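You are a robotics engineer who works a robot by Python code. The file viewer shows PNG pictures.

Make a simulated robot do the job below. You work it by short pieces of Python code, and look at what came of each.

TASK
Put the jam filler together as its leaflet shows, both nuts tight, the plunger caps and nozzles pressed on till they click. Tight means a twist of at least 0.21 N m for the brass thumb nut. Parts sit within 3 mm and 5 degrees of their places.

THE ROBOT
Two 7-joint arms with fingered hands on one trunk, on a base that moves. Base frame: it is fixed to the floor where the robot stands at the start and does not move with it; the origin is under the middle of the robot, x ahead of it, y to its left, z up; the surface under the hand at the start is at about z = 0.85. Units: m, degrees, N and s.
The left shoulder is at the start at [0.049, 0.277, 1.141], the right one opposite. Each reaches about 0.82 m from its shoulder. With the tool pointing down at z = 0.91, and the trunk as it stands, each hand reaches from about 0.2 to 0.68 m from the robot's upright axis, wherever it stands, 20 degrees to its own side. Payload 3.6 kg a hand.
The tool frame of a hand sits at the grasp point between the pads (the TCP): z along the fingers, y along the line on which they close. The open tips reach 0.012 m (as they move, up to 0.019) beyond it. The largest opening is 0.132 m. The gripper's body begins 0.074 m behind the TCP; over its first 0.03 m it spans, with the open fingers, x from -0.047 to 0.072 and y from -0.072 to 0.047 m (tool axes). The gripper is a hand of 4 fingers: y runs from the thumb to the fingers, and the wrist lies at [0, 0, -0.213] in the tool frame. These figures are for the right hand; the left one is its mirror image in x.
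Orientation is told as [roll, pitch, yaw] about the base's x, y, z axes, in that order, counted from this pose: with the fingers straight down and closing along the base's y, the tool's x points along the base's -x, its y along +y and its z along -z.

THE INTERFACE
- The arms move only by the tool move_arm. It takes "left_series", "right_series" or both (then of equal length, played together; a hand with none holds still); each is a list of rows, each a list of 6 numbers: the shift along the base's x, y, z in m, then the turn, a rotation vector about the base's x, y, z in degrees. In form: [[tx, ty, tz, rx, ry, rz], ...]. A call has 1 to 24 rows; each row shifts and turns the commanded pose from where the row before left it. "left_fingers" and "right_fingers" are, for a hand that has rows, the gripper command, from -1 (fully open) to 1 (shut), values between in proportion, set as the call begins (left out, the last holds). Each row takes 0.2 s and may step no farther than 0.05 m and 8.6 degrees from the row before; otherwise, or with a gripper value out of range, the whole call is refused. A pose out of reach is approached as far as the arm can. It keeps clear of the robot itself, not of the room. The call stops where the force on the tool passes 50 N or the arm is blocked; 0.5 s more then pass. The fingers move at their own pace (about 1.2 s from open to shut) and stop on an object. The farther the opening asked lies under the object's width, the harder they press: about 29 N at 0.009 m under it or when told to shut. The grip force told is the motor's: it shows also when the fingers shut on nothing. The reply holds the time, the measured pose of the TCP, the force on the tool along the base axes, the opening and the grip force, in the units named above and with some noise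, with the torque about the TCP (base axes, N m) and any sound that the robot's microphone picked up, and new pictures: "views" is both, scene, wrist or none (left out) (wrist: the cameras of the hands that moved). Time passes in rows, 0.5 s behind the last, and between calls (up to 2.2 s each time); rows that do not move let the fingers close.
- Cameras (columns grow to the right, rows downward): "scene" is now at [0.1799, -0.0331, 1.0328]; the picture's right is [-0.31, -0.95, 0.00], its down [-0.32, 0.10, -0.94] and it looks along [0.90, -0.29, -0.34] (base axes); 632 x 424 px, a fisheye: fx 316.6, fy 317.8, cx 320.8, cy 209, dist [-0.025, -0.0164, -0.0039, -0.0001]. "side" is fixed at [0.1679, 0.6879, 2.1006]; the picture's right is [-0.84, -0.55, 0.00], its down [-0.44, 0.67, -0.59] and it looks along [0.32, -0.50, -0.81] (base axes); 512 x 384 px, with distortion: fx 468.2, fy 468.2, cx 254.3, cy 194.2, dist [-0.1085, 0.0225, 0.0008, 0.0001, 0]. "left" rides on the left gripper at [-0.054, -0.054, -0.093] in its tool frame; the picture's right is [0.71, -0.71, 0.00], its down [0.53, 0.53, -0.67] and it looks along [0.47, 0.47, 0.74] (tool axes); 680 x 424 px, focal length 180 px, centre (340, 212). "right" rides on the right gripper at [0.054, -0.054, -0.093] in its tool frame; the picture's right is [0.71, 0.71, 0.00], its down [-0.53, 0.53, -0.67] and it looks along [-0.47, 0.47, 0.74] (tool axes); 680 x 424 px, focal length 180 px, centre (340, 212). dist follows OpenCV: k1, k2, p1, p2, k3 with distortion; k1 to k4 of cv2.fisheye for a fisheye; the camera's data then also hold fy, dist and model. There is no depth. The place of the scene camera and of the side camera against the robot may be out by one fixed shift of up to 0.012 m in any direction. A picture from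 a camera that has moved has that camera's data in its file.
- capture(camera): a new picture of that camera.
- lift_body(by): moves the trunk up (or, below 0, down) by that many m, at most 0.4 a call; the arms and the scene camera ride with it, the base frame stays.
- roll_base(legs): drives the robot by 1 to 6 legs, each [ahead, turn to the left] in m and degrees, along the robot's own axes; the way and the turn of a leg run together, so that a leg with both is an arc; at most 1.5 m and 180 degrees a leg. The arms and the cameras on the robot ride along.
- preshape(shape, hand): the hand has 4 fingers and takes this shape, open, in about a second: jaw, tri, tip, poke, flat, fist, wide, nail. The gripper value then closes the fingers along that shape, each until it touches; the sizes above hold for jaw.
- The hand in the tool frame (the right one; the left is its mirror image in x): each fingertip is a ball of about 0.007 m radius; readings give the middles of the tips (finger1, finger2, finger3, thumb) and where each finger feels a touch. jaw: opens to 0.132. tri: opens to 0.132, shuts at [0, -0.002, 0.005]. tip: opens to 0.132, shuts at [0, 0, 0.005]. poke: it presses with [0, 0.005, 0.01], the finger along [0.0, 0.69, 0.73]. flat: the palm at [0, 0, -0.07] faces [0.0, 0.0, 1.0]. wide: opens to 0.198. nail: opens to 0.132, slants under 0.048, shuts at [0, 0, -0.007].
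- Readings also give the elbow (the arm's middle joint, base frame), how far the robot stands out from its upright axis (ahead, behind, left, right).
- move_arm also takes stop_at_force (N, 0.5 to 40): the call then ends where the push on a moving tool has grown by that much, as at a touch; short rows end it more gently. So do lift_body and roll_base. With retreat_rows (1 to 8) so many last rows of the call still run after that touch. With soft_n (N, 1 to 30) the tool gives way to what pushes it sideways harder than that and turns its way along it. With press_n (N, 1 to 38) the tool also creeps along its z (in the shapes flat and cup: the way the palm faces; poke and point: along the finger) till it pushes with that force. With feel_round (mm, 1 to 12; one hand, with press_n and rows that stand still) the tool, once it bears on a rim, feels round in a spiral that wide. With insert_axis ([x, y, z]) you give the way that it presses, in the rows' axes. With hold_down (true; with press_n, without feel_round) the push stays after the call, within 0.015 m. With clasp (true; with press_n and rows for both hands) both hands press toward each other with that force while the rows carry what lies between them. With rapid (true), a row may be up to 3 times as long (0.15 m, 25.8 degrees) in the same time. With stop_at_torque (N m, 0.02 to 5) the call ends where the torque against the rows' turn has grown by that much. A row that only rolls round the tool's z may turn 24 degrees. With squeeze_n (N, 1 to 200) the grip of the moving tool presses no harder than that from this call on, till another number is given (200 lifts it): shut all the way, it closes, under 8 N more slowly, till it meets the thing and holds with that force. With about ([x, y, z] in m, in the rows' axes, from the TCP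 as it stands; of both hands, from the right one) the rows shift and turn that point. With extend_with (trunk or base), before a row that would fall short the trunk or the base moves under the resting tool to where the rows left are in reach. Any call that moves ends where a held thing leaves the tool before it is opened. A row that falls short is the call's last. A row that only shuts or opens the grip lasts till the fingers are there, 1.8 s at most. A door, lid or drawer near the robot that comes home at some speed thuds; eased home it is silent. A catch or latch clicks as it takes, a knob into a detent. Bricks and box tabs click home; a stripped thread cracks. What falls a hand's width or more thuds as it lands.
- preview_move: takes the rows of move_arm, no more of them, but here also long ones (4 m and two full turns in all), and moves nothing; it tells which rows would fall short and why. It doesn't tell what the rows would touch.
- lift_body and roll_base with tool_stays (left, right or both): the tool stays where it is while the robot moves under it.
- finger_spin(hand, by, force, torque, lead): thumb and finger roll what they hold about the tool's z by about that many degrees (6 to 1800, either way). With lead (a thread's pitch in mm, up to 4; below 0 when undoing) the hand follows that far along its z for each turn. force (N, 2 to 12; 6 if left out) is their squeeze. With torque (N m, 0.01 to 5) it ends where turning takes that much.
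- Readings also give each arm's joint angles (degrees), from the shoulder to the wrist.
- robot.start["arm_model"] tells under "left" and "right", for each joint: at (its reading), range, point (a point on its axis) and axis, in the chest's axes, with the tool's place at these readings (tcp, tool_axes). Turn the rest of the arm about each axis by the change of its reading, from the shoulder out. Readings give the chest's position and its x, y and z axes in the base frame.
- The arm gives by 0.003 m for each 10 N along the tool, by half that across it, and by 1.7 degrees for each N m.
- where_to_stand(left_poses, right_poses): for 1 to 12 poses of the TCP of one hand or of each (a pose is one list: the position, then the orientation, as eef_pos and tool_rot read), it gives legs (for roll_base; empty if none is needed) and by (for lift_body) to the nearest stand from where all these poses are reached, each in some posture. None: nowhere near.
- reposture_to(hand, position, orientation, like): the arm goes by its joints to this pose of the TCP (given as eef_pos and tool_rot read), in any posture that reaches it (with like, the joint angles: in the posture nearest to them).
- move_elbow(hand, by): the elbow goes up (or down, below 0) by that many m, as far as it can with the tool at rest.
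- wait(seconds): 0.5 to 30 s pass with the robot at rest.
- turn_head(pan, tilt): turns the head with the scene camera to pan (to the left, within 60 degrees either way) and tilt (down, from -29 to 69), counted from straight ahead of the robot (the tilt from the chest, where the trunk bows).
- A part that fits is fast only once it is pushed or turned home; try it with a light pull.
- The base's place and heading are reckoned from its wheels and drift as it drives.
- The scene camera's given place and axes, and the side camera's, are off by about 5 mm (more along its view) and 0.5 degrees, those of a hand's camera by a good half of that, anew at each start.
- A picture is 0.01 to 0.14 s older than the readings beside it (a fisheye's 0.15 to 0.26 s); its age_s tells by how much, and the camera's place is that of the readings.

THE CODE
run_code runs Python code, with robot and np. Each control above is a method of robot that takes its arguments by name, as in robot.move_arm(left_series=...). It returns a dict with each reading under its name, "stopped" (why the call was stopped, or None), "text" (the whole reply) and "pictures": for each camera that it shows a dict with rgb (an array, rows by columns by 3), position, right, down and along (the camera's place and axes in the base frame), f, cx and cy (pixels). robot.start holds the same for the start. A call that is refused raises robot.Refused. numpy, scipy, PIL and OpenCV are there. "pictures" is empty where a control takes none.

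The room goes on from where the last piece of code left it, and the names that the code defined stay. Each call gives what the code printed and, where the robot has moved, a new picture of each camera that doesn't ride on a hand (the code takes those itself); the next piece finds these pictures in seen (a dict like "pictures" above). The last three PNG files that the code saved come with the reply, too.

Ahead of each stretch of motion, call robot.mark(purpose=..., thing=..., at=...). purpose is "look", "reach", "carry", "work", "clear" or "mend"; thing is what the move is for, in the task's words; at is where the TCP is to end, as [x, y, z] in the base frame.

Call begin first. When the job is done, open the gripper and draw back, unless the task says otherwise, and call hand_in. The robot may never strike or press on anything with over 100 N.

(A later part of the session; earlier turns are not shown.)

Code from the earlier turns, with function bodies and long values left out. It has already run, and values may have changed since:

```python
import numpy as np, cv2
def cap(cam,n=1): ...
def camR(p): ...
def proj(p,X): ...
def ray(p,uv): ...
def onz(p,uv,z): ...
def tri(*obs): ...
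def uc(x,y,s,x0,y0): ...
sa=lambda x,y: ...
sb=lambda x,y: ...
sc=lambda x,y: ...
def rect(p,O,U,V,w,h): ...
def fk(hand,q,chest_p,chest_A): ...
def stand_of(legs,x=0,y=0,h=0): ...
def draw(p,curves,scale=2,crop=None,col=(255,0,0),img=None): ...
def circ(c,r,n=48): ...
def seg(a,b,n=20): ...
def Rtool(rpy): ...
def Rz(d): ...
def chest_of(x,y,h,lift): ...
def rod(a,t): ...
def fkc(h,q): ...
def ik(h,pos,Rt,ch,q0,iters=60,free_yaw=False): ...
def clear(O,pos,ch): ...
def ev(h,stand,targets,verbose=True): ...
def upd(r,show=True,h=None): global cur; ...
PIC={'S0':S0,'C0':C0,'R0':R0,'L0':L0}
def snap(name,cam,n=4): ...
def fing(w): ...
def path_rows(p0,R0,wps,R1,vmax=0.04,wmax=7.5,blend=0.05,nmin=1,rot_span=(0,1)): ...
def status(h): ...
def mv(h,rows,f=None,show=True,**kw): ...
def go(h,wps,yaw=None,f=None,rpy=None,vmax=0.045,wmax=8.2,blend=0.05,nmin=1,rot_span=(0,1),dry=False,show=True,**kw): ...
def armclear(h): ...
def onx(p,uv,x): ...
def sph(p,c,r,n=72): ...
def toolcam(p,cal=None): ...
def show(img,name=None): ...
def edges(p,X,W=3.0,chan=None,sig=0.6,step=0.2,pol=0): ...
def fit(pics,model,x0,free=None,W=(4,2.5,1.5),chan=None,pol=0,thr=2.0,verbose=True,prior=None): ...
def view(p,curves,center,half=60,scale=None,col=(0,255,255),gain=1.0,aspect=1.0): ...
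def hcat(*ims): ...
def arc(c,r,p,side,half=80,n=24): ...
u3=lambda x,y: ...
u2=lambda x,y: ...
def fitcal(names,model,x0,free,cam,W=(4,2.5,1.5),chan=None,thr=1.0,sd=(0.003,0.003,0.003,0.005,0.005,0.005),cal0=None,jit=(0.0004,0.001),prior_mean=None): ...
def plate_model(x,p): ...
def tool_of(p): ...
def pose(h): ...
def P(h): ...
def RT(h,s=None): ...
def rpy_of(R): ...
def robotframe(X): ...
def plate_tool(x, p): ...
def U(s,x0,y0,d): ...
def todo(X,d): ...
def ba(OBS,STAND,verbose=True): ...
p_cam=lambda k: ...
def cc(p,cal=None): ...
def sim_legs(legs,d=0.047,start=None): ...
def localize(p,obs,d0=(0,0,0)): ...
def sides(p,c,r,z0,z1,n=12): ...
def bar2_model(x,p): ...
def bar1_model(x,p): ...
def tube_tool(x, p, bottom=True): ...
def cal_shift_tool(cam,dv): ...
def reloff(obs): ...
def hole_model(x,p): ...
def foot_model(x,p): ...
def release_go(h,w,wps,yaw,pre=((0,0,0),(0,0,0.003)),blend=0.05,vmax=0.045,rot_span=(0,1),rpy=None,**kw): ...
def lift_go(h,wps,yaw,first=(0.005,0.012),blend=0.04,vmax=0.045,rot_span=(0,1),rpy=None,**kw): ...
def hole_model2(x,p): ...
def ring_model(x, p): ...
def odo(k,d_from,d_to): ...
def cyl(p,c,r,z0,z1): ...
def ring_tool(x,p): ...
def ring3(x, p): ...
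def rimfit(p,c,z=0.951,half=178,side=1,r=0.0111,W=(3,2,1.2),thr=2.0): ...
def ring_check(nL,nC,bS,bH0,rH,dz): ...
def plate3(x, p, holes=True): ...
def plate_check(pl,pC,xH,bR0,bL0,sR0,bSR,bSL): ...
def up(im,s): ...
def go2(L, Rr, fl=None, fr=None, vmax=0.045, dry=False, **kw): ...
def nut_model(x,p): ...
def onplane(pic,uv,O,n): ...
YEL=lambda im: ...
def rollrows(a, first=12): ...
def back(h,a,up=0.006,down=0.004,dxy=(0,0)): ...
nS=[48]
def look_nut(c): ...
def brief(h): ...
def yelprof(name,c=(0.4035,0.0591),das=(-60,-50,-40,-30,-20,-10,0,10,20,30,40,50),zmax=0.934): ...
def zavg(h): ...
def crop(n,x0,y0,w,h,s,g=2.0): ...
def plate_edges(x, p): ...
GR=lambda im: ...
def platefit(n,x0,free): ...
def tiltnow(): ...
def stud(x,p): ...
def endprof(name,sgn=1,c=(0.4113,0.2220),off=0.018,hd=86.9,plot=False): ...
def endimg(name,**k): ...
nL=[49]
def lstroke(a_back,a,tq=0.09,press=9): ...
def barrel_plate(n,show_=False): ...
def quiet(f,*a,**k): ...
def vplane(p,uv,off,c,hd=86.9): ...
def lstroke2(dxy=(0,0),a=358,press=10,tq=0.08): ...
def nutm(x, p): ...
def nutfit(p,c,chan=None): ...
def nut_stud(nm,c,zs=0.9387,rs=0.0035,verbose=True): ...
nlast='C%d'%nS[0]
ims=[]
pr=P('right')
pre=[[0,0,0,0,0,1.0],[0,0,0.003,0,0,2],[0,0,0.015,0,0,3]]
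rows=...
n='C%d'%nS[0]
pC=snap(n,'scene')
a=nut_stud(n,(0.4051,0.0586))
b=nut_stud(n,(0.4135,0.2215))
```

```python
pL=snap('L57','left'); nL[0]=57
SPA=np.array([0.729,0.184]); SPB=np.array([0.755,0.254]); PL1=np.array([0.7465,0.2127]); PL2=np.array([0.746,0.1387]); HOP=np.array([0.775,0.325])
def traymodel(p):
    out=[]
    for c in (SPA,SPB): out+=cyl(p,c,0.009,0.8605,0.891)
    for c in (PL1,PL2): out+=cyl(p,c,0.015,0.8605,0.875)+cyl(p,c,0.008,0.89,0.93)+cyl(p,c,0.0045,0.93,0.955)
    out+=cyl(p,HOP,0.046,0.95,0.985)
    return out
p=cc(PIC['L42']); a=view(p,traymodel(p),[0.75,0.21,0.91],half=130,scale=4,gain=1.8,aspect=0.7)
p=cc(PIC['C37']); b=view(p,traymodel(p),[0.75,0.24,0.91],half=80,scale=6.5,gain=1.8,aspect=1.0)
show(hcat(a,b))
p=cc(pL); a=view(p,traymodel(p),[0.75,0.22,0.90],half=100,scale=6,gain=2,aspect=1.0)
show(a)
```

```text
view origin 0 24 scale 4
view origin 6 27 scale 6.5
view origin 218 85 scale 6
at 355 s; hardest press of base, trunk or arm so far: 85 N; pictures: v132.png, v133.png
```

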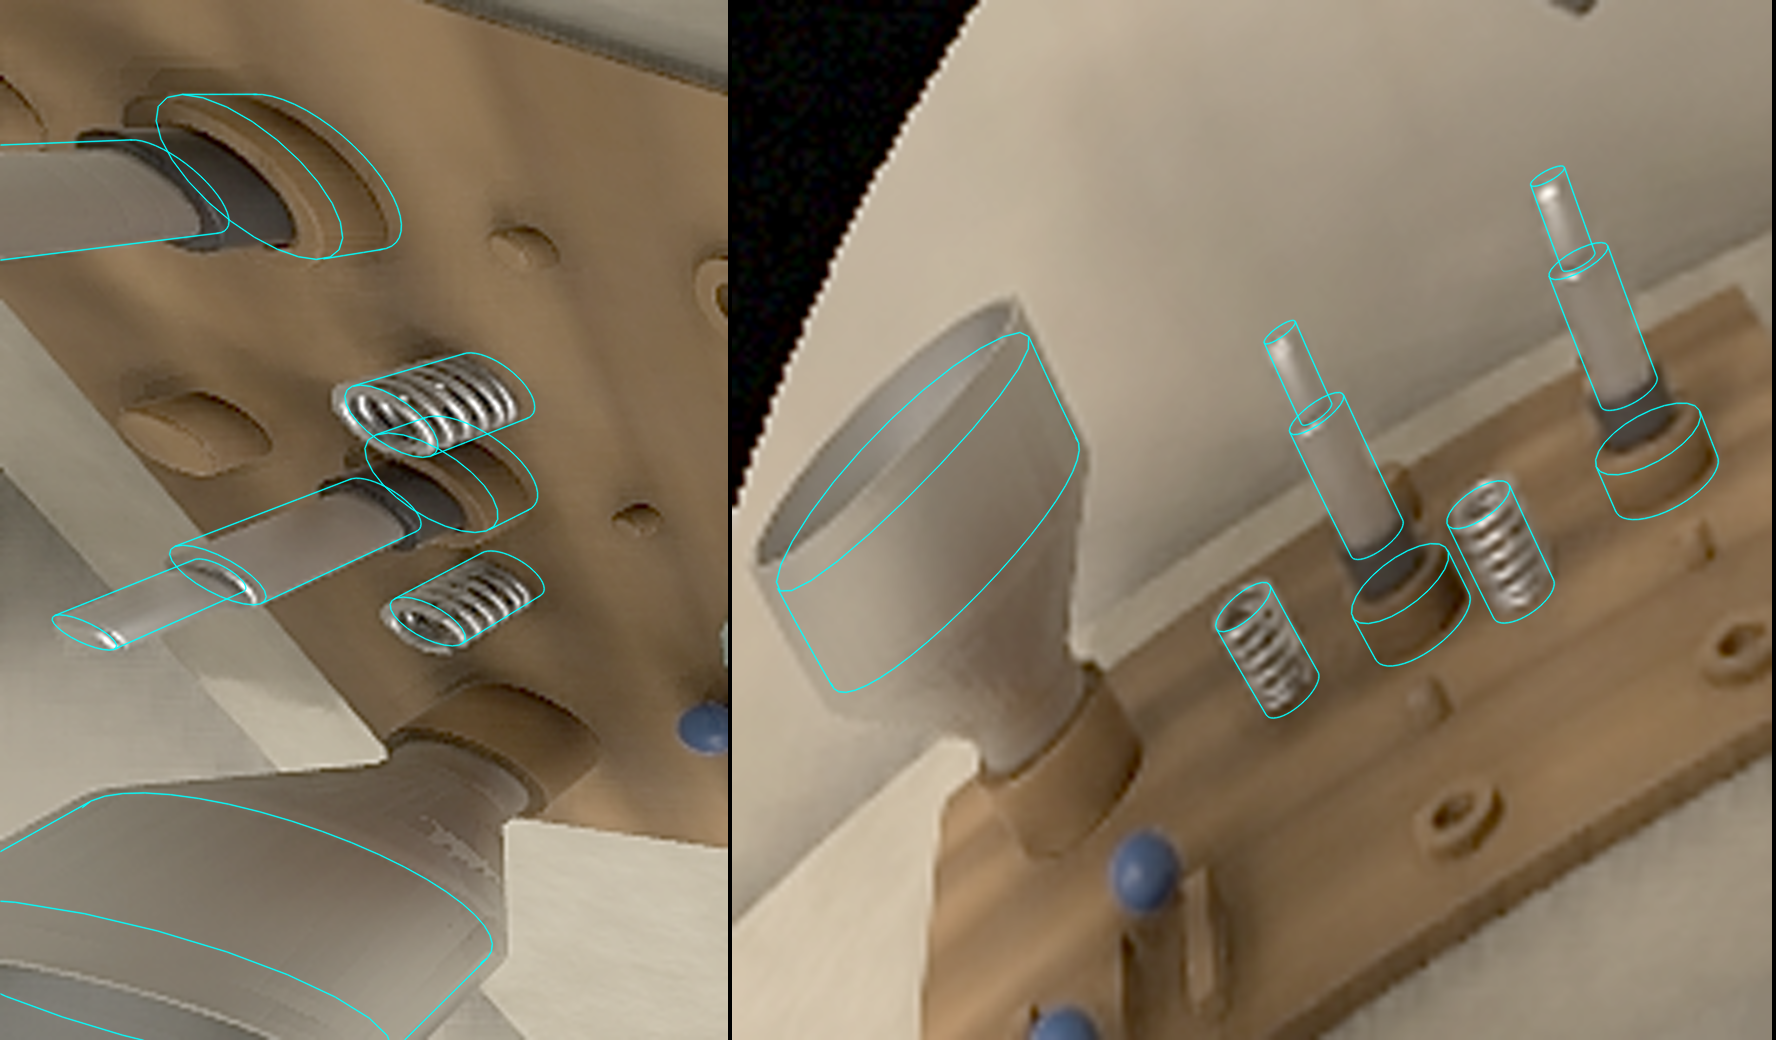

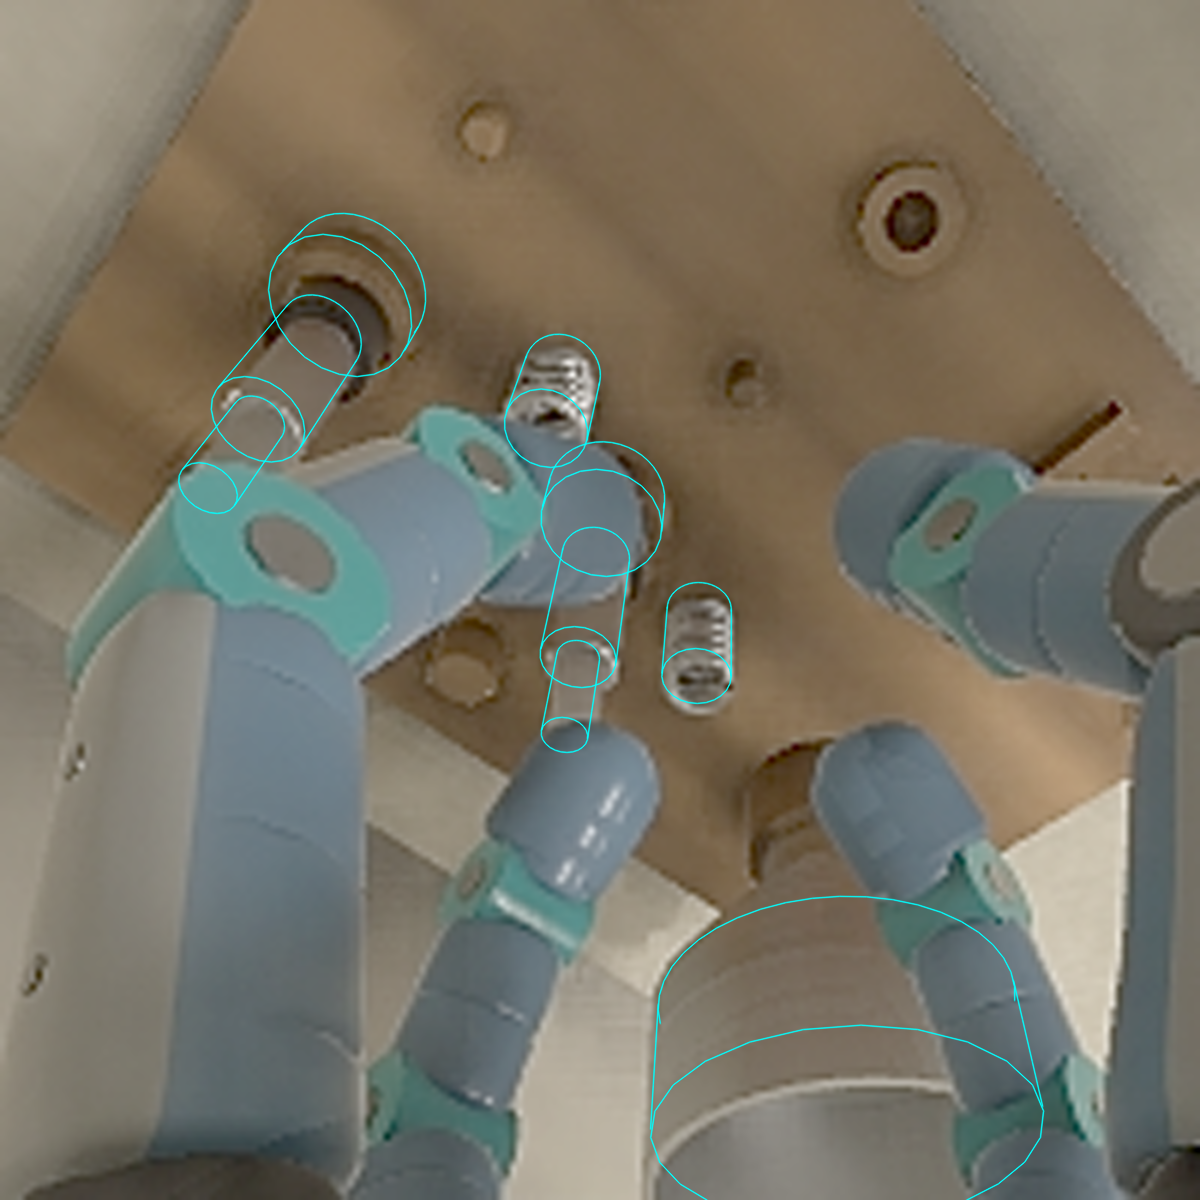

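```python
T=toolcam(PIC['L57'])
data={0.010:[(666,463),(550,510),(838,497),(990,505),4,150,60],0.034:[(780,424),(693,458),(979,448),(1089,459),2.6,0,0],0.055:[(708,380),(624,425),(976,406),(1094,418),2.5,0,0],0.0906:[(633,332),(560,404),(1046,358),(1158,402),2.5,0,0]}
FG={}
for w,d in data.items():
    s,x0,y0=d[4:]; o=[]
    for k in (0,1):
        X=onplane(T,uc(*d[k],s,x0,y0),np.array([0,-0.0075,0]),np.array([0,1.,0])); o+=[-X[0],X[2]]
    for k in (2,3):
        X=onplane(T,uc(*d[k],s,x0,y0),np.array([-0.008,0,0]),np.array([1.,0,0])); o+=[-X[1],X[2]]
    FG[w]=np.array(o); rt=w/2+0.007
    print(w,np.round(o,4),'len',np.round([np.hypot(o[0]-rt,o[1]-0.005),np.hypot(o[2]-o[0],o[3]-o[1]),np.hypot(o[4]-rt,o[5]-0.005),np.hypot(o[6]-o[4],o[7]-o[5])],4))
```

```text
0.01 [ 0.026  -0.0079  0.0384 -0.032   0.0224 -0.0126  0.0405 -0.0334] len [0.019  0.0271 0.0205 0.0275]
0.034 [ 0.037  -0.0085  0.0475 -0.0337  0.0335 -0.0139  0.049  -0.0359] len [0.0187 0.0274 0.0212 0.0269]
0.055 [ 0.0465 -0.0104  0.0533 -0.0364  0.0416 -0.0146  0.0555 -0.0375] len [0.0195 0.0269 0.0208 0.0268]
0.0906 [ 0.0607 -0.0138  0.0605 -0.0402  0.0556 -0.0163  0.062  -0.0418] len [0.0206 0.0264 0.0216 0.0263]
at 355 s; hardest press of base, trunk or arm so far: 85 N; pictures: none, as the robot has not moved
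```

```python
_w=np.array(sorted(FG)); _F=np.array([FG[w] for w in _w])
def fgeo(w):
    return np.array([np.polyval(np.polyfit(_w,_F[:,k],2),w) for k in range(8)])
def hand_spheres(w,h='left',shape='jaw'):
    # returns array of (x,y,z,r) in the tool frame, and labels
    S=[];lab=[]
    def cap_(a,b,ra,rb,l,n=None):
        a=np.array(a,float);b=np.array(b,float); n=n or max(2,int(np.linalg.norm(a-b)/0.003)+1)
        for t in np.linspace(0,1,n): S.append(np.r_[a+(b-a)*t,ra+(rb-ra)*t]); lab.append(l)
    g=fgeo(w); rt=w/2+0.007
    for nm,d in (('f1',(-1,0)),('f2',(0,1)),('f3',(1,0)),('th',(0,-1))):
        d=np.array(d,float); q=g[4:] if nm=='th' else g[:4]; pts=[(rt,0.005),(q[0],q[1]),(q[2],q[3]),(0.035,-0.076)]
        if shape=='tip' and nm in('f1','f3'): pts=[(0.096,-0.009),(0.083,-0.0245),(0.066,-0.045),(0.035,-0.076)]
        rr=[0.0088,0.0088,0.0092,0.0105]
        for k in range(3): cap_([*(d*pts[k][0]),pts[k][1]],[*(d*pts[k+1][0]),pts[k+1][1]],rr[k],rr[k+1],nm)
        cap_([*(d*0.032),-0.088],[*(d*0.018),-0.122],0.0165,0.018,'palm')
    for a in np.radians([45,135,225,315]):
        d=np.array([np.cos(a),np.sin(a)]); cap_([*(d*0.022),-0.087],[*(d*0.015),-0.122],0.0155,0.018,'palm')
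    cap_([0,0,-0.088],[0,0,-0.09],0.016,0.016,'palm')
    cap_([0,0,-0.135],[0,0,-0.185],0.035,0.037,'wrist',8); cap_([0,0,-0.213],[0,0,-0.214],0.055,0.055,'wrist',2)
    cap_([-0.060,-0.060,-0.101],[-0.062,-0.062,-0.106],0.018,0.018,'cam'); cap_([-0.055,-0.055,-0.108],[-0.025,-0.025,-0.118],0.007,0.007,'cam')
    S=np.array(S)
    if h=='right': S[:,0]*=-1
    return S,np.array(lab)
def hand_overlay(p,pos,R,w,h='left',shape='jaw',step=3):
    S,lab=hand_spheres(w,h,shape); C=S[:,:3]@R.T+pos; cur_=[]
    for c,r in list(zip(C,S[:,3]))[::step]:
        d=c-np.array(p['position']); d/=np.linalg.norm(d); a=np.cross(d,[0,0,1]); a/=np.linalg.norm(a); b=np.cross(d,a); t=np.linspace(0,2*np.pi,20)[:,None]
        cur_.append(c+r*(np.cos(t)*a+np.sin(t)*b))
    return cur_
def st_pose(n,h):
    s=PIC[n]['state']; return np.array(s[h+'_eef_pos']),Rtool(s[h+'_tool_rot']),s[h+'_gripper_width']
print(PIC['C58']['state'].keys())
p=cc(PIC['C58']); a=view(p,hand_overlay(p,np.array([0.608,0.0485,0.8649]),Rtool([0.3,-0.5,119.7]),0.055),[0.608,0.07,0.94],half=68,scale=7,gain=1.5)
p=cc(PIC['C69']); b=view(p,hand_overlay(p,np.array([0.681,0.19,1.0208]),Rtool([-0.2,0.3,-90]),0.034),[0.68,0.19,1.08],half=68,scale=7,gain=1.5,aspect=0.8)
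show(hcat(a,b))
```

```text
dict_keys(['stopped', 'text', 'clock', 'left_eef_pos', 'left_tool_rot', 'left_ft_force', 'left_moment', 'left_gripper_width', 'left_grip_force', 'left_shape', 'left_fingertips', 'left_joint angles', 'left_elbow', 'right_eef_pos', 'right_tool_rot', 'right_ft_force', 'right_moment', 'right_gripper_width', 'right_grip_force', 'right_shape', 'right_fingertips', 'right_joint angles', 'right_elbow', "left joints allow a turn about the tool's z of", "right joints allow a turn about the tool's z of", 'trunk travel left (down, up)', 'robot x, y, heading', 'stands out', 'chest position', 'chest axes', 'head pan, tilt', 'hardest press of base, trunk or arm so far', 'stops so far'])
view origin 131 1 scale 7
view origin 40 0 scale 7
at 355 s; hardest press of base, trunk or arm so far: 85 N; pictures: v134.png
```

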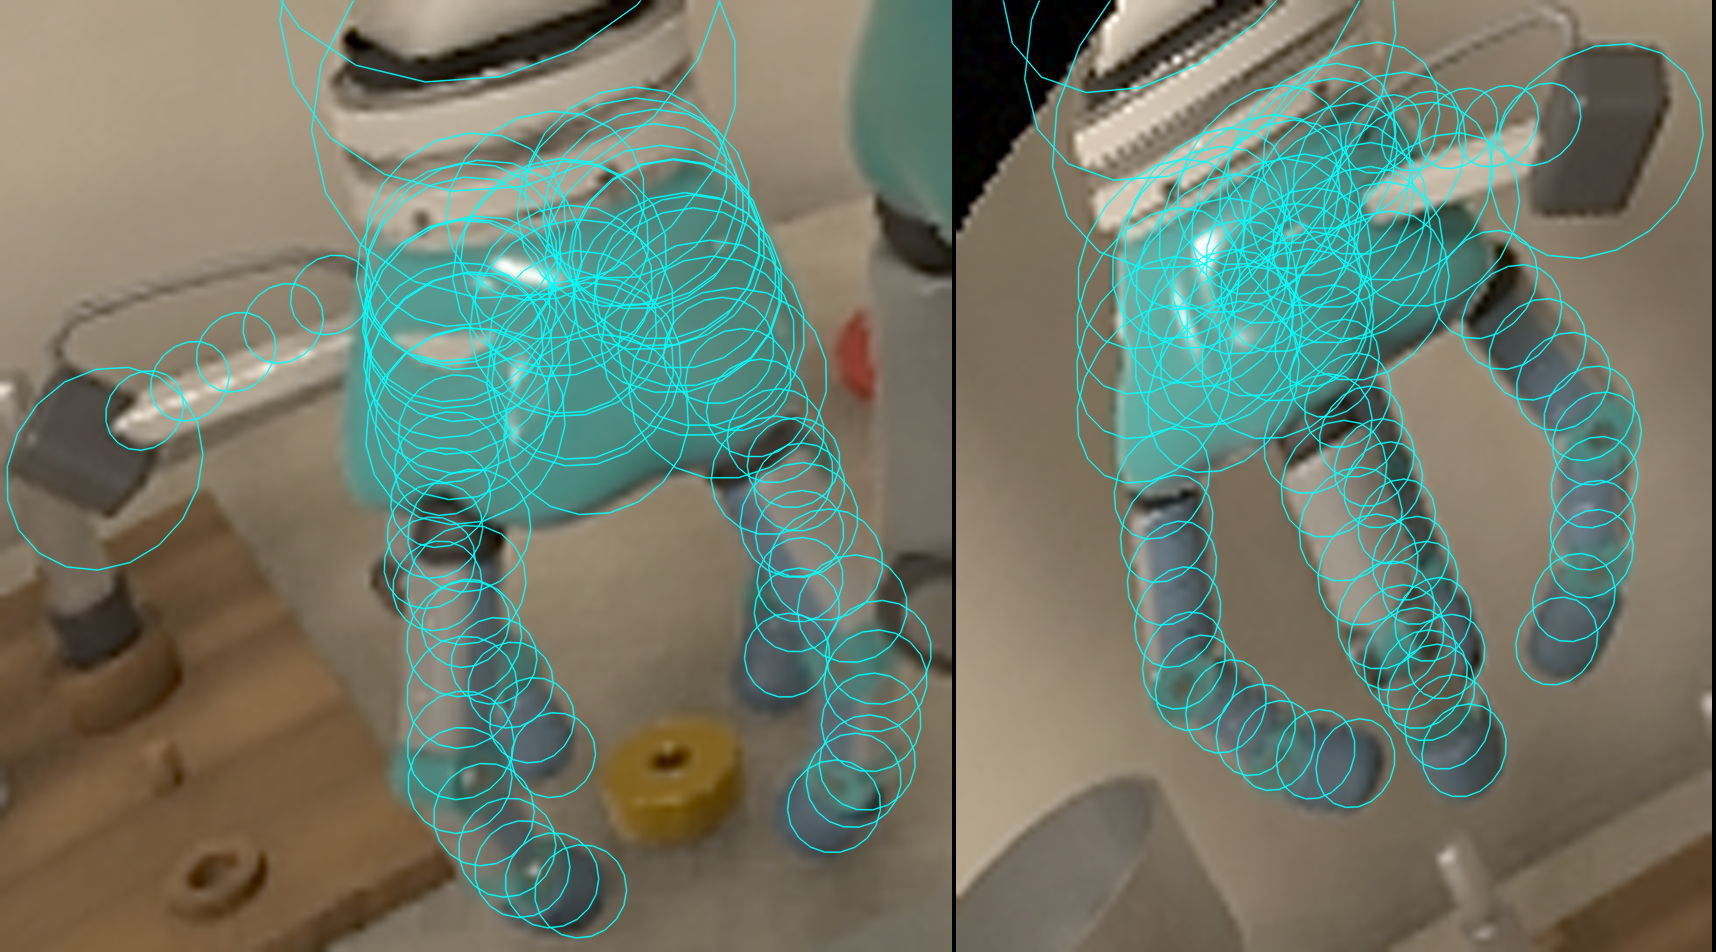

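```python
l42=cc(PIC['L42']); l57=cc(PIC['L57']); c37=cc(PIC['C37'])
print('B',tri((l42,uc(425,623,4,0,24)),(l57,uc(698,680,6,218,85))),tri((l57,uc(698,680,6,218,85)),(c37,uc(511,606,6.5,6,27))))
print('A',tri((l42,uc(385,418,4,0,24)),(l57,uc(548,424,6,218,85))),tri((l57,uc(548,424,6,218,85)),(c37,uc(746,500,6.5,6,27))))
print('P1 shoulder',tri((l42,uc(215,577,4,0,24)),(l57,uc(581,662,6,218,85))),tri((l57,uc(581,662,6,218,85)),(c37,uc(585,415,6.5,6,27))))
print('P2 shoulder',tri((l57,uc(258,418,6,218,85)),(c37,uc(846,262,6.5,6,27))))
print('P1 top',tri((l42,uc(88,633,4,0,24)),(c37,uc(549,335,6.5,6,27))))
def hopm(x,p): return [circ([x[0],x[1],x[2]],x[3],72)]+sides(p,x[:2],x[3],x[2]-0.04,x[2]-0.003)
c75=cc(PIC['C75'])
xh=fit([c37,c75],hopm,[0.777,0.325,0.994,0.046],W=(4,3,2,1.5))
def hopm2(x,p): return [arc([x[0],x[1],x[2]],x[3],p,1,half=55)]+sides(p,x[:2],x[3],x[2]-0.04,x[2]-0.003)
xh2=fit([l42,l57],hopm2,xh,free=[0,1,2],W=(4,3,2,1.5))
show(hcat(view(c37,hopm(xh,c37),[0.777,0.325,0.95],half=55,scale=6,gain=1.6,aspect=0.8),view(l42,hopm2(xh2,l42),[0.777,0.325,0.95],half=85,scale=4,gain=1.6),view(l57,hopm2(xh2,l57),[0.777,0.325,0.95],half=55,scale=6,gain=1.6,aspect=0.8)))
```

```text
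B (array([0.7555, 0.2547, 0.8914]), [0.0003, 0.0003]) (array([0.7553, 0.2545, 0.8912]), [0.0006, 0.0006])
A (array([0.7273, 0.1826, 0.8931]), [0.0008, 0.0008]) (array([0.7269, 0.1833, 0.8929]), [0.0, 0.0])
P1 shoulder (array([0.747 , 0.2135, 0.9302]), [0.0004, 0.0004]) (array([0.7472, 0.2135, 0.9294]), [0.0007, 0.0007])
P2 shoulder (array([0.7459, 0.1387, 0.9296]), [0.0001, 0.0001])
P1 top (array([0.7461, 0.2127, 0.9545]), [0.0004, 0.0004])
fit [0.7815 0.3286 0.9944 0.0492] n 194 mad 0.26
fit [0.776  0.3281 0.9991 0.0492] n 80 mad 0.28
view origin 0 56 scale 6
view origin 0 161 scale 4
view origin 311 198 scale 6
at 355 s; hardest press of base, trunk or arm so far: 85 N; pictures: v135.png
```

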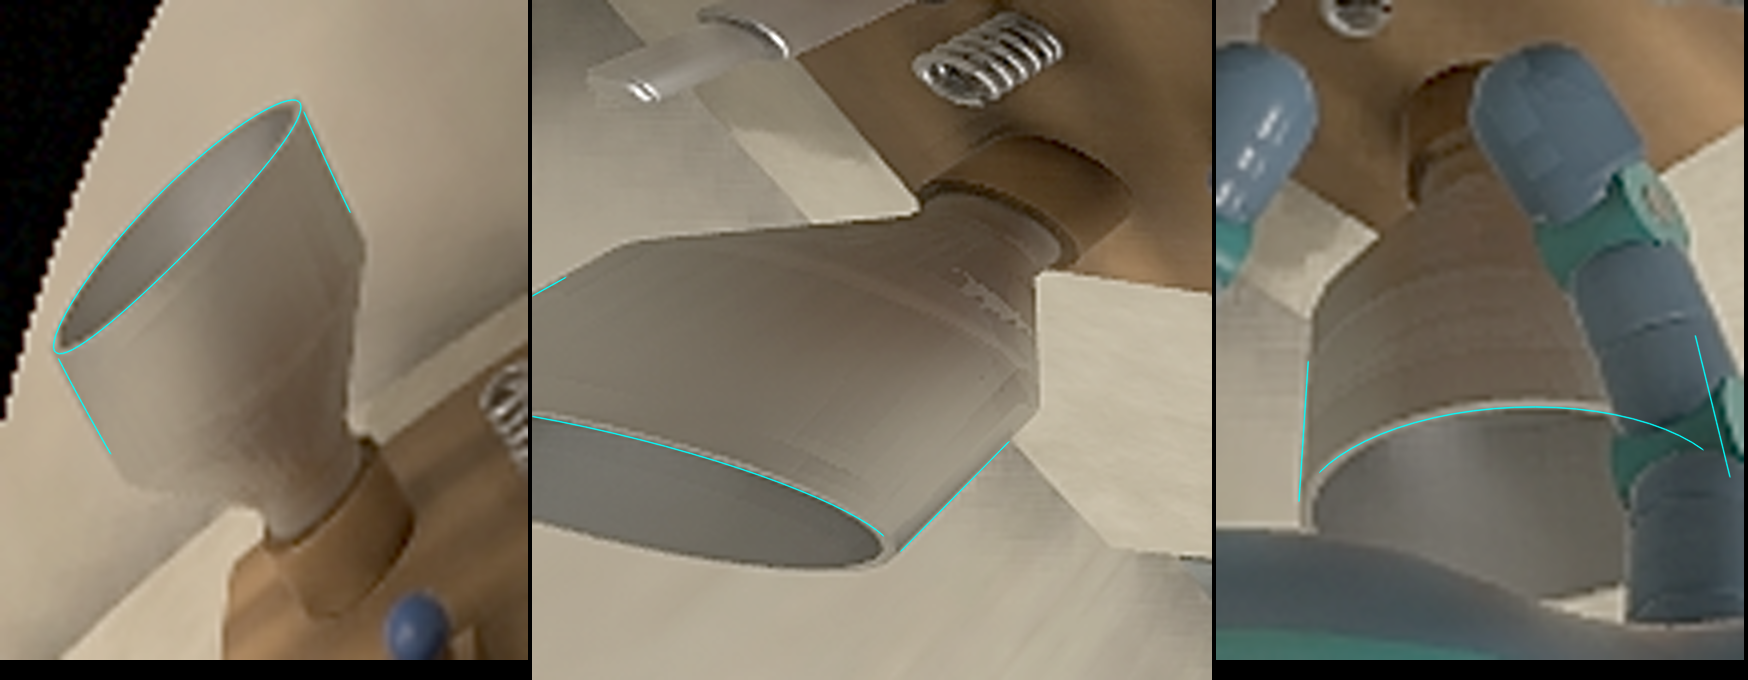

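```python
from scipy.spatial.transform import Rotation as Rot
SPA=np.array([0.7272,0.183]); SPB=np.array([0.7554,0.2546]); PL1=np.array([0.7468,0.2132]); PL2=np.array([0.7459,0.1387]); HOP=np.array([0.778,0.328])
BALL1=np.array([0.698,0.3025]); BALL2=np.array([0.652,0.329])
def prof_pl(): return [(0.015,0.85),(0.015,0.875),(0.0105,0.875),(0.0105,0.889),(0.008,0.889),(0.008,0.930),(0.0045,0.930),(0.0045,0.955),(0,0.955)]
OBS={'pl1':(PL1,prof_pl()),'pl2':(PL2,prof_pl()),
     'hop':(HOP,[(0.021,0.85),(0.021,0.888),(0.017,0.888),(0.017,0.895),(0.050,0.948),(0.050,0.997),(0,0.997)]),
     'spA':(SPA,[(0.009,0.85),(0.009,0.893),(0,0.893)]),'spB':(SPB,[(0.009,0.85),(0.009,0.893),(0,0.893)]),
     'peg1':(np.array([0.793,0.212]),[(0.0095,0.85),(0.0095,0.888),(0,0.888)]),'peg2':(np.array([0.793,0.136]),[(0.0095,0.85),(0.0095,0.888),(0,0.888)]),
     'b1':(BALL1,[(0.009,0.85),(0.009,0.879),(0,0.879)]),'b2':(BALL2,[(0.009,0.85),(0.009,0.879),(0,0.879)])}
def dist_rev(C,c,prof):
    r=np.linalg.norm(C[:,:2]-c,axis=1); z=C[:,2]; pr=np.array(prof); best=np.full(len(C),9.)
    for a,b in zip(pr[:-1],pr[1:]):
        d=b-a; t=np.clip(((r-a[0])*d[0]+(z-a[1])*d[1])/(d@d),0,1); best=np.minimum(best,np.hypot(r-a[0]-t*d[0],z-a[1]-t*d[1]))
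    zz=pr[:-1,1]+np.arange(len(pr)-1)*1e-7; inside=(z<pr[-1,1])&(r<np.interp(z,zz,pr[:-1,0]))
    return np.where(inside,-best,best)
_HS={}
def clearance(pos,R,w,obs,h='left',shape='jaw',floor=0.8605,detail=False):
    k=(round(w,4),h,shape)
    if k not in _HS: _HS[k]=hand_spheres(w,h,shape)
    S,lab=_HS[k]; C=S[:,:3]@R.T+pos; out={}
    for n in obs:
        d=dist_rev(C,*OBS[n])-S[:,3]; i=np.argmin(d); out[n]=(d[i],lab[i])
    d=C[:,2]-S[:,3]-floor; i=np.argmin(d); out['floor']=(d[i],lab[i])
    if detail: return {n:(round(float(v[0])*1000,1),str(v[1])) for n,v in out.items() if v[0]<0.02}
    return min(v[0] for v in out.values())
def Rtilt(yaw,az,tilt):
    # wrist leans toward azimuth az by tilt
    ax=np.array([-np.sin(np.radians(az)),np.cos(np.radians(az)),0])
    return Rot.from_rotvec(ax*np.radians(tilt)).as_matrix()@Rtool([0,0,yaw])
def score(c,zg,R,obs,wo,wc,lift=0.03,shape='jaw'):
    pos=np.r_[c,zg]-0.005*R[:,2]
    s=[clearance(pos-R[:,2]*t,R,wo,obs,shape=shape) for t in (0,0.015,0.03,0.05)]+[clearance(pos+[0,0,t],R,wc,obs,shape=shape) for t in (0,lift/2,lift)]
    return min(s)
for name,c,obs in (('A',SPA,['pl1','pl2','hop','spB']),('B',SPB,['pl1','pl2','hop','b1'])):
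    for tilt in (0,10,15,20,25,30,35):
        res=[]
        for az in ([180] if tilt==0 else range(120,271,15)):
            for yaw in range(-180,180,10):
                res.append((round(score(c,0.887,Rtilt(yaw,az,tilt),obs,0.029,0.013)*1000,1),az,yaw))
        res.sort(reverse=True); print(name,tilt,res[:7])
```

```text
A 0 [(np.float64(1.4), 180, -180), (np.float64(1.1), 180, 90), (np.float64(1.1), 180, 0), (np.float64(1.1), 180, -90), (np.float64(-3.0), 180, 170), (np.float64(-3.0), 180, 80), (np.float64(-3.0), 180, -10)]
A 10 [(np.float64(2.5), 255, 90), (np.float64(2.5), 255, 0), (np.float64(2.5), 255, -90), (np.float64(2.5), 255, -180), (np.float64(2.4), 240, 90), (np.float64(2.4), 240, 0), (np.float64(2.4), 240, -90)]
A 15 [(np.float64(3.7), 165, 10), (np.float64(3.3), 180, 10), (np.float64(3.1), 255, 0), (np.float64(3.0), 240, 0), (np.float64(2.8), 225, 90), (np.float64(2.8), 225, 0), (np.float64(2.8), 225, -90)]
A 20 [(np.float64(5.5), 180, 10), (np.float64(4.5), 195, 10), (np.float64(3.8), 240, 0), (np.float64(3.4), 225, 0), (np.float64(3.4), 180, 100), (np.float64(3.4), 180, -80), (np.float64(3.4), 180, -170)]
A 25 [(np.float64(5.9), 195, 10), (np.float64(5.4), 180, 10), (np.float64(4.6), 180, 100), (np.float64(4.6), 180, -80), (np.float64(4.6), 180, -170), (np.float64(4.3), 225, 0), (np.float64(4.1), 210, 10)]
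A 30 [(np.float64(6.0), 195, 10), (np.float64(5.1), 180, 100), (np.float64(5.1), 180, 10), (np.float64(5.1), 180, -80), (np.float64(5.1), 180, -170), (np.float64(4.8), 225, 0), (np.float64(4.5), 210, 10)]
A 35 [(np.float64(5.4), 195, 10), (np.float64(4.9), 195, 20), (np.float64(4.8), 180, 100), (np.float64(4.8), 180, 10), (np.float64(4.8), 180, -80), (np.float64(4.8), 180, -170), (np.float64(4.7), 210, 0)]
B 0 [(np.float64(-10.7), 180, 30), (np.float64(-10.7), 180, -60), (np.float64(-10.7), 180, -150), (np.float64(-11.7), 180, 20), (np.float64(-11.7), 180, -70), (np.float64(-11.7), 180, -160), (np.float64(-13.6), 180, 40)]
B 10 [(np.float64(2.2), 270, 30), (np.float64(2.2), 270, -60), (np.float64(2.2), 270, -150), (np.float64(1.8), 255, 30), (np.float64(1.8), 255, -60), (np.float64(1.8), 255, -150), (np.float64(1.0), 240, 30)]
B 15 [(np.float64(0.4), 240, 30), (np.float64(0.4), 240, -60), (np.float64(0.4), 240, -150), (np.float64(0.1), 270, 20), (np.float64(0.1), 270, -70), (np.float64(-0.1), 270, 30), (np.float64(-0.1), 270, -150)]
B 20 [(np.float64(-0.7), 225, -50), (np.float64(-0.7), 225, -140), (np.float64(-1.2), 225, 40), (np.float64(-2.3), 240, 130), (np.float64(-2.3), 240, 40), (np.float64(-2.3), 240, -140), (np.float64(-2.8), 270, 120)]
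B 25 [(np.float64(-2.1), 255, 130), (np.float64(-2.1), 255, 120), (np.float64(-2.1), 255, 40), (np.float64(-2.1), 255, 30), (np.float64(-2.1), 255, -60), (np.float64(-2.1), 255, -140), (np.float64(-2.1), 255, -150)]
B 30 [(np.float64(-2.3), 270, 110), (np.float64(-2.3), 270, 20), (np.float64(-2.3), 270, -70), (np.float64(-2.3), 270, -160), (np.float64(-2.5), 240, 140), (np.float64(-2.5), 240, -130), (np.float64(-2.8), 240, 50)]
B 35 [(np.float64(-3.4), 270, 110), (np.float64(-3.4), 270, 20), (np.float64(-3.4), 270, -70), (np.float64(-3.4), 270, -160), (np.float64(-5.0), 270, 10), (np.float64(-5.0), 195, -20), (np.float64(-5.2), 240, 140)]
at 355 s; hardest press of base, trunk or arm so far: 85 N; pictures: none, as the robot has not moved
```

```python
from scipy.optimize import minimize
def score2(x,c,obs,zg=0.888,wo=0.027,wc=0.013,lift=0.03):
    yaw,az,tilt=x[:3]; R=Rtilt(yaw,az,tilt); pos=np.r_[c,zg]-0.005*R[:,2]
    s=[clearance(pos+[0,0,t],R,wo,obs) for t in (0,0.012)]+[clearance(pos+[0,0,t],R,wc,obs) for t in (0,lift/2,lift)]
    return min(s)
obsB=['pl1','pl2','hop','b1','b2','peg1']
res=[]
for tilt in (5,8,12,16,20,30,40,45,50,55,60,65,70):
    best=[]
    for az in range(0,360,15):
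        for yaw in range(-180,180,15):
            best.append((score2([yaw,az,tilt],SPB,obsB),az,yaw))
    best.sort(reverse=True); b=best[0]
    r=minimize(lambda v:-score2([v[0],v[1],tilt],SPB,obsB),[b[2],b[1]],method='Nelder-Mead',options=dict(initial_simplex=[[b[2],b[1]],[b[2]+6,b[1]],[b[2],b[1]+6]],xatol=0.3,fatol=1e-5))
    R=Rtilt(r.x[0],r.x[1],tilt); pos=np.r_[SPB,0.888]-0.005*R[:,2]
    print(tilt,round(-r.fun*1000,1),np.round(r.x,1),clearance(pos,R,0.027,obsB,detail=True),[(round(q[0]*1000,1),q[1],q[2]) for q in best[1:4]])
```

```text
5 -2.6 [ 30.5 252.1] {'pl1': (8.6, 'palm'), 'hop': (-2.6, 'palm'), 'peg1': (14.7, 'th'), 'floor': (17.4, 'f3')} [(np.float64(-2.6), 255, -60), (np.float64(-2.6), 255, -150), (np.float64(-2.7), 240, 30)]
8 1.4 [ 27.9 253. ] {'pl1': (5.9, 'palm'), 'hop': (2.3, 'palm'), 'peg1': (14.5, 'th'), 'floor': (16.7, 'th')} [(np.float64(0.6), 270, -60), (np.float64(0.6), 270, -150), (np.float64(0.3), 285, -60)]
12 3.2 [ 30.5 275.6] {'pl1': (3.2, 'palm'), 'hop': (5.3, 'f2'), 'peg1': (11.5, 'th'), 'floor': (14.8, 'th')} [(np.float64(3.1), 270, -60), (np.float64(3.1), 270, -150), (np.float64(2.4), 255, 30)]
16 2.2 [ 29.4 288.6] {'pl1': (2.2, 'palm'), 'hop': (4.2, 'f2'), 'peg1': (8.6, 'th'), 'floor': (13.1, 'th')} [(np.float64(1.6), 285, -150), (np.float64(0.8), 240, 30), (np.float64(0.8), 240, -60)]
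20 0.9 [ 25.3 289. ] {'pl1': (0.9, 'palm'), 'hop': (3.1, 'f2'), 'peg1': (7.4, 'th'), 'floor': (11.7, 'th')} [(np.float64(0.6), 285, -150), (np.float64(-0.3), 240, 120), (np.float64(-0.3), 240, 30)]
30 2.5 [130.8 236.6] {'pl1': (2.5, 'palm'), 'hop': (5.6, 'th'), 'peg1': (5.6, 'f3'), 'floor': (8.8, 'f2')} [(np.float64(0.9), 240, 45), (np.float64(0.9), 240, -135), (np.float64(0.4), 240, 120)]
40 0.2 [ 29.2 269.7] {'pl1': (0.2, 'palm'), 'pl2': (9.5, 'palm'), 'peg1': (0.2, 'th'), 'floor': (7.2, 'th')} [(np.float64(-0.9), 285, 15), (np.float64(-1.1), 270, 120), (np.float64(-1.1), 270, -150)]
45 2.0 [124.3 246.4] {'pl1': (2.1, 'palm'), 'pl2': (5.9, 'palm'), 'peg1': (2.0, 'f3'), 'floor': (6.4, 'f2')} [(np.float64(-0.6), 270, 30), (np.float64(-0.7), 240, -60), (np.float64(-0.7), 240, 30)]
50 1.8 [  1.2 160.7] {'pl1': (1.8, 'th'), 'hop': (2.1, 'f1'), 'floor': (2.9, 'f3')} [(np.float64(-0.7), 225, 45), (np.float64(-2.2), 225, 135), (np.float64(-2.2), 225, -45)]
55 0.8 [  7.9 164.8] {'pl1': (0.9, 'th'), 'hop': (1.7, 'f1'), 'b1': (15.7, 'f2'), 'floor': (0.8, 'f3')} [(np.float64(-1.6), 225, 45), (np.float64(-1.7), 225, 135), (np.float64(-1.7), 225, -135)]
60 -0.5 [-26.5 181.7] {'pl1': (-0.5, 'th'), 'hop': (9.3, 'f2'), 'b1': (10.3, 'f3'), 'floor': (-0.5, 'f3')} [(np.float64(-2.3), 225, -45), (np.float64(-2.3), 165, -105), (np.float64(-2.4), 165, 15)]
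65 -1.6 [-76.1 163.8] {'pl1': (-1.6, 'f1'), 'hop': (1.8, 'f2'), 'b1': (3.3, 'f3'), 'floor': (-1.6, 'th')} [(np.float64(-2.0), 180, 45), (np.float64(-2.3), 180, -30), (np.float64(-2.3), 165, 105)]
70 -0.4 [-43.3 178.7] {'pl1': (-0.4, 'f1'), 'hop': (10.7, 'f2'), 'b1': (-0.3, 'f3'), 'floor': (-0.4, 'f3')} [(np.float64(-2.6), 180, 135), (np.float64(-2.6), 180, 45), (np.float64(-5.1), 180, 30)]
at 355 s; hardest press of base, trunk or arm so far: 85 N; pictures: none, as the robot has not moved
```

```python
obsA=['pl1','pl2','hop','spB','peg1','peg2']
for tilt in (0,5,8,12,16,20):
    best=[]
    for az in range(0,360,15):
        for yaw in range(-135,-45,5):
            best.append((score2([yaw,az,tilt],SPA,obsA),az,yaw))
    best.sort(reverse=True); b=best[0]
    r=minimize(lambda v:-score2([v[0],v[1],tilt],SPA,obsA),[b[2],b[1]],method='Nelder-Mead',options=dict(initial_simplex=[[b[2],b[1]],[b[2]+4,b[1]],[b[2],b[1]+6]],xatol=0.3,fatol=1e-5))
    R=Rtilt(r.x[0],r.x[1],tilt); pos=np.r_[SPA,0.888]-0.005*R[:,2]
    print(tilt,round(-r.fun*1000,1),np.round(r.x,1),clearance(pos,R,0.027,obsA,detail=True))
for yaw in (-96,-93,-90,-87,-84): print(yaw,clearance(np.r_[SPA,0.893],Rtool([0,0,yaw]),0.027,obsA,detail=True))
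```

```text
0 1.5 [-90.1 348.1] {'pl1': (1.5, 'f3'), 'pl2': (1.5, 'f1'), 'floor': (18.7, 'f1')}
5 2.8 [-87.7 183.7] {'pl1': (2.8, 'f3'), 'pl2': (2.8, 'f1'), 'floor': (16.9, 'th')}
8 3.4 [-86.2 175.7] {'pl1': (3.4, 'f3'), 'pl2': (3.4, 'f1'), 'floor': (15.9, 'th')}
12 4.2 [-84.  160.2] {'pl1': (4.2, 'f3'), 'pl2': (4.2, 'f1'), 'floor': (14.9, 'th')}
16 4.9 [-82.1 161.9] {'pl1': (4.9, 'f3'), 'pl2': (4.9, 'f1'), 'floor': (13.6, 'th')}
20 5.2 [-81.1 169.2] {'pl1': (5.2, 'f3'), 'pl2': (5.2, 'f1'), 'floor': (12.1, 'th')}
-96 {'pl1': (-0.7, 'f3'), 'pl2': (6.0, 'f1'), 'floor': (18.7, 'f1')}
-93 {'pl1': (0.4, 'f3'), 'pl2': (3.7, 'f1'), 'floor': (18.7, 'f1')}
-90 {'pl1': (1.6, 'f3'), 'pl2': (1.4, 'f1'), 'floor': (18.7, 'f1')}
-87 {'pl1': (2.8, 'f3'), 'pl2': (-0.9, 'f1'), 'floor': (18.7, 'f1')}
-84 {'pl1': (4.0, 'f3'), 'pl2': (-3.2, 'f1'), 'floor': (18.7, 'f1')}
at 355 s; hardest press of base, trunk or arm so far: 85 N; pictures: none, as the robot has not moved
```

```python
def held_clear(pos,pos0,c,obs,z0=0.862,z1=0.892,r=0.009):
    zs=np.linspace(z0+r*0.5,z1-r*0.5,6); C=np.c_[np.tile(c,(6,1)),zs]+(pos-pos0)
    return min((dist_rev(C,*OBS[n])-r).min() for n in obs)
def best_offsets(c,R,zg,w,obs,hs,extra=None,held=False,fixed=0):
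    pos0=np.r_[c,zg]-0.005*R[:,2]; prev=np.zeros(2); out=[]; hp=0
    for h in hs:
        best=None; m=0 if h<=fixed else min((h-hp)*0.6,0.012)
        for dx in np.linspace(-m,m,9):
            for dy in np.linspace(-m,m,9):
                o=prev+[dx,dy]; pos=pos0+[o[0],o[1],h]
                s=clearance(pos,R,w,obs+([extra] if extra else []))
                if held: s=min(s,held_clear(pos,pos0,c,obs))
                v=min(s,0.012)-0.05*np.hypot(dx,dy)
                if best is None or v>best[0]: best=(v,s,o)
        prev=best[2]; hp=h; out.append((h,np.round(prev,4),round(best[1]*1000,1)))
    return pos0,out
RA=Rtilt(-84,165,12); RB=Rtilt(-60,272,11.5)
hs=[0,0.006,0.012,0.02,0.03,0.04,0.05,0.065,0.08,0.10,0.12]
for nm,c,R,obs,ex in (('A',SPA,RA,obsA,'spA'),('B',SPB,RB,obsB,'spB')):
    p0,o=best_offsets(c,R,0.8875,0.028,obs,hs,extra=ex); print(nm,'in',np.round(p0,4),np.round(rpy_of(R),1)); [print('   ',q) for q in o]
    p0,o=best_offsets(c,R,0.8875,0.013,obs,hs,held=True,fixed=0.021); print(nm,'out'); [print('   ',q) for q in o]
```

```text
A in [0.7262 0.1833 0.8924] [ 11.2  -4.3 -84.4]
    (0, array([0., 0.]), np.float64(2.8))
    (0.006, array([0., 0.]), np.float64(2.8))
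    (0.012, array([-0.0027,  0.0009]), np.float64(4.8))
    (0.02, array([-0.0063, -0.0003]), np.float64(9.5))
    (0.03, array([-0.0108, -0.0033]), np.float64(13.1))
    (0.04, array([-0.0108, -0.0033]), np.float64(14.8))
    (0.05, array([-0.0108, -0.0033]), np.float64(15.8))
    (0.065, array([-0.0108, -0.0033]), np.float64(18.7))
    (0.08, array([-0.0108, -0.0033]), np.float64(23.4))
    (0.1, array([-0.0108, -0.0033]), np.float64(34.5))
    (0.12, array([-0.0108, -0.0033]), np.float64(50.5))
A out
    (0, array([0., 0.]), np.float64(5.9))
    (0.006, array([0., 0.]), np.float64(6.2))
    (0.012, array([0., 0.]), np.float64(6.5))
    (0.02, array([0., 0.]), np.float64(7.4))
    (0.03, array([-0.006, -0.003]), np.float64(12.0))
    (0.04, array([-0.006, -0.003]), np.float64(14.6))
    (0.05, array([-0.006, -0.003]), np.float64(15.0))
    (0.065, array([-0.006, -0.003]), np.float64(18.2))
    (0.08, array([-0.006, -0.003]), np.float64(22.3))
    (0.1, array([-0.006, -0.003]), np.float64(30.2))
    (0.12, array([-0.006, -0.003]), np.float64(39.9))
B in [0.7554 0.2536 0.8924] [  5.5  10.1 -59.5]
    (0, array([0., 0.]), np.float64(2.9))
    (0.006, array([0., 0.]), np.float64(2.9))
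    (0.012, array([ 0.    , -0.0027]), np.float64(4.9))
    (0.02, array([ 0.    , -0.0063]), np.float64(7.3))
    (0.03, array([ 0.    , -0.0063]), np.float64(7.3))
    (0.04, array([ 0.    , -0.0063]), np.float64(7.2))
    (0.05, array([ 0.    , -0.0078]), np.float64(8.4))
    (0.065, array([ 0.  , -0.01]), np.float64(8.8))
    (0.08, array([ 0.    , -0.0123]), np.float64(10.9))
    (0.1, array([ 0.    , -0.0123]), np.float64(14.0))
    (0.12, array([ 0.    , -0.0123]), np.float64(19.6))
B out
    (0, array([0., 0.]), np.float64(3.0))
    (0.006, array([0., 0.]), np.float64(5.6))
    (0.012, array([0., 0.]), np.float64(4.7))
    (0.02, array([0., 0.]), np.float64(3.3))
    (0.03, array([ 0.    , -0.0045]), np.float64(7.5))
    (0.04, array([ 0.   , -0.006]), np.float64(7.9))
    (0.05, array([-0.0015, -0.0075]), np.float64(9.0))
    (0.065, array([-0.0015, -0.0075]), np.float64(9.4))
    (0.08, array([-0.0015, -0.0098]), np.float64(12.8))
    (0.1, array([-0.0015, -0.0098]), np.float64(14.2))
    (0.12, array([-0.0015, -0.0098]), np.float64(21.1))
at 355 s; hardest press of base, trunk or arm so far: 85 N; pictures: none, as the robot has not moved
```

```python
def grasp_pos(c,zg,R): return np.r_[c,zg]-0.005*R[:,2]
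gA=grasp_pos(SPA,0.8875,RA)
robot.mark(purpose='reach',thing='first spring',at=list(gA))
wps=[list(gA+[-0.016,0,0.09]),list(gA+[-0.009,-0.002,0.028])]
def check_path(h,wps,R1,w,obs,blend=0.03,vmax=0.03,rot_span=(0,0.6),shape='jaw'):
    p=P(h); R=RT(h); rows=path_rows(p,R,wps,R1,vmax,8.2,blend,1,rot_span); out=[]
    for r in rows:
        for t in (0.5,0.5):
            p=p+np.array(r[:3])*t; R=Rot.from_rotvec(np.radians(r[3:])*t).as_matrix()@R; out.append(round(clearance(p,R,w,obs,h,shape)*1000,1))
    print('rows',len(rows),'min clearance',min(out),out); return rows
rows=check_path('left',wps,RA,0.034,obsA+['spA'])
t=robot.preview_move(left_series=rows)['text']; print(t)
if 'every row' in t:
    mv('left',rows,f=fing(0.028),show=False); brief('left')
    nL[0]+=1; pL=snap('L%d'%nL[0],'left'); nS[0]+=1; pC=snap('C%d'%nS[0],'scene'); cL=cc(pL); cC=cc(pC); print(P('left'),rpy_of(RT('left')))
    def tm(p):
        out=[]
        for c in (SPA,SPB): out+=cyl(p,c,0.009,0.8605,0.892)
        for c in (PL1,PL2): out+=cyl(p,c,0.008,0.89,0.93)+cyl(p,c,0.0045,0.93,0.955)
        return out
    show(hcat(view(cL,tm(cL),[0.735,0.19,0.90],half=90,scale=6,gain=1.8),view(cC,tm(cC),[0.73,0.19,0.92],half=45,scale=8,gain=1.8)))
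```

```text
rows 6 min clearance 10.8 [np.float64(62.0), np.float64(58.1), np.float64(50.5), np.float64(43.2), np.float64(32.6), np.float64(23.5), np.float64(17.4), np.float64(14.2), np.float64(13.5), np.float64(12.4), np.float64(11.7), np.float64(10.8)]
every row is in reach
left fingertips at the last pose, as now bent (base frame): [[0.721, 0.156, 0.914], [0.741, 0.183, 0.918], [0.716, 0.204, 0.912], [0.695, 0.178, 0.909]]
t 356.6 stop None pos [0.7167, 0.1799, 0.9192] rot [11.4, -4.3, -84.6] F [0.2, 0.5, 0.2] M [-0.03, 0.01, 0.01] w 0.0285 elbow [0.6314, 0.37, 1.3563] q7 -71.0 touch None None
[0.7172 0.1816 0.9184] [ 11.3602  -4.4846 -84.7072]
view origin 244 109 scale 6
view origin 86 88 scale 8
at 357 s; hardest press of base, trunk or arm so far: 85 N; pictures: scene, side, v136.png
```

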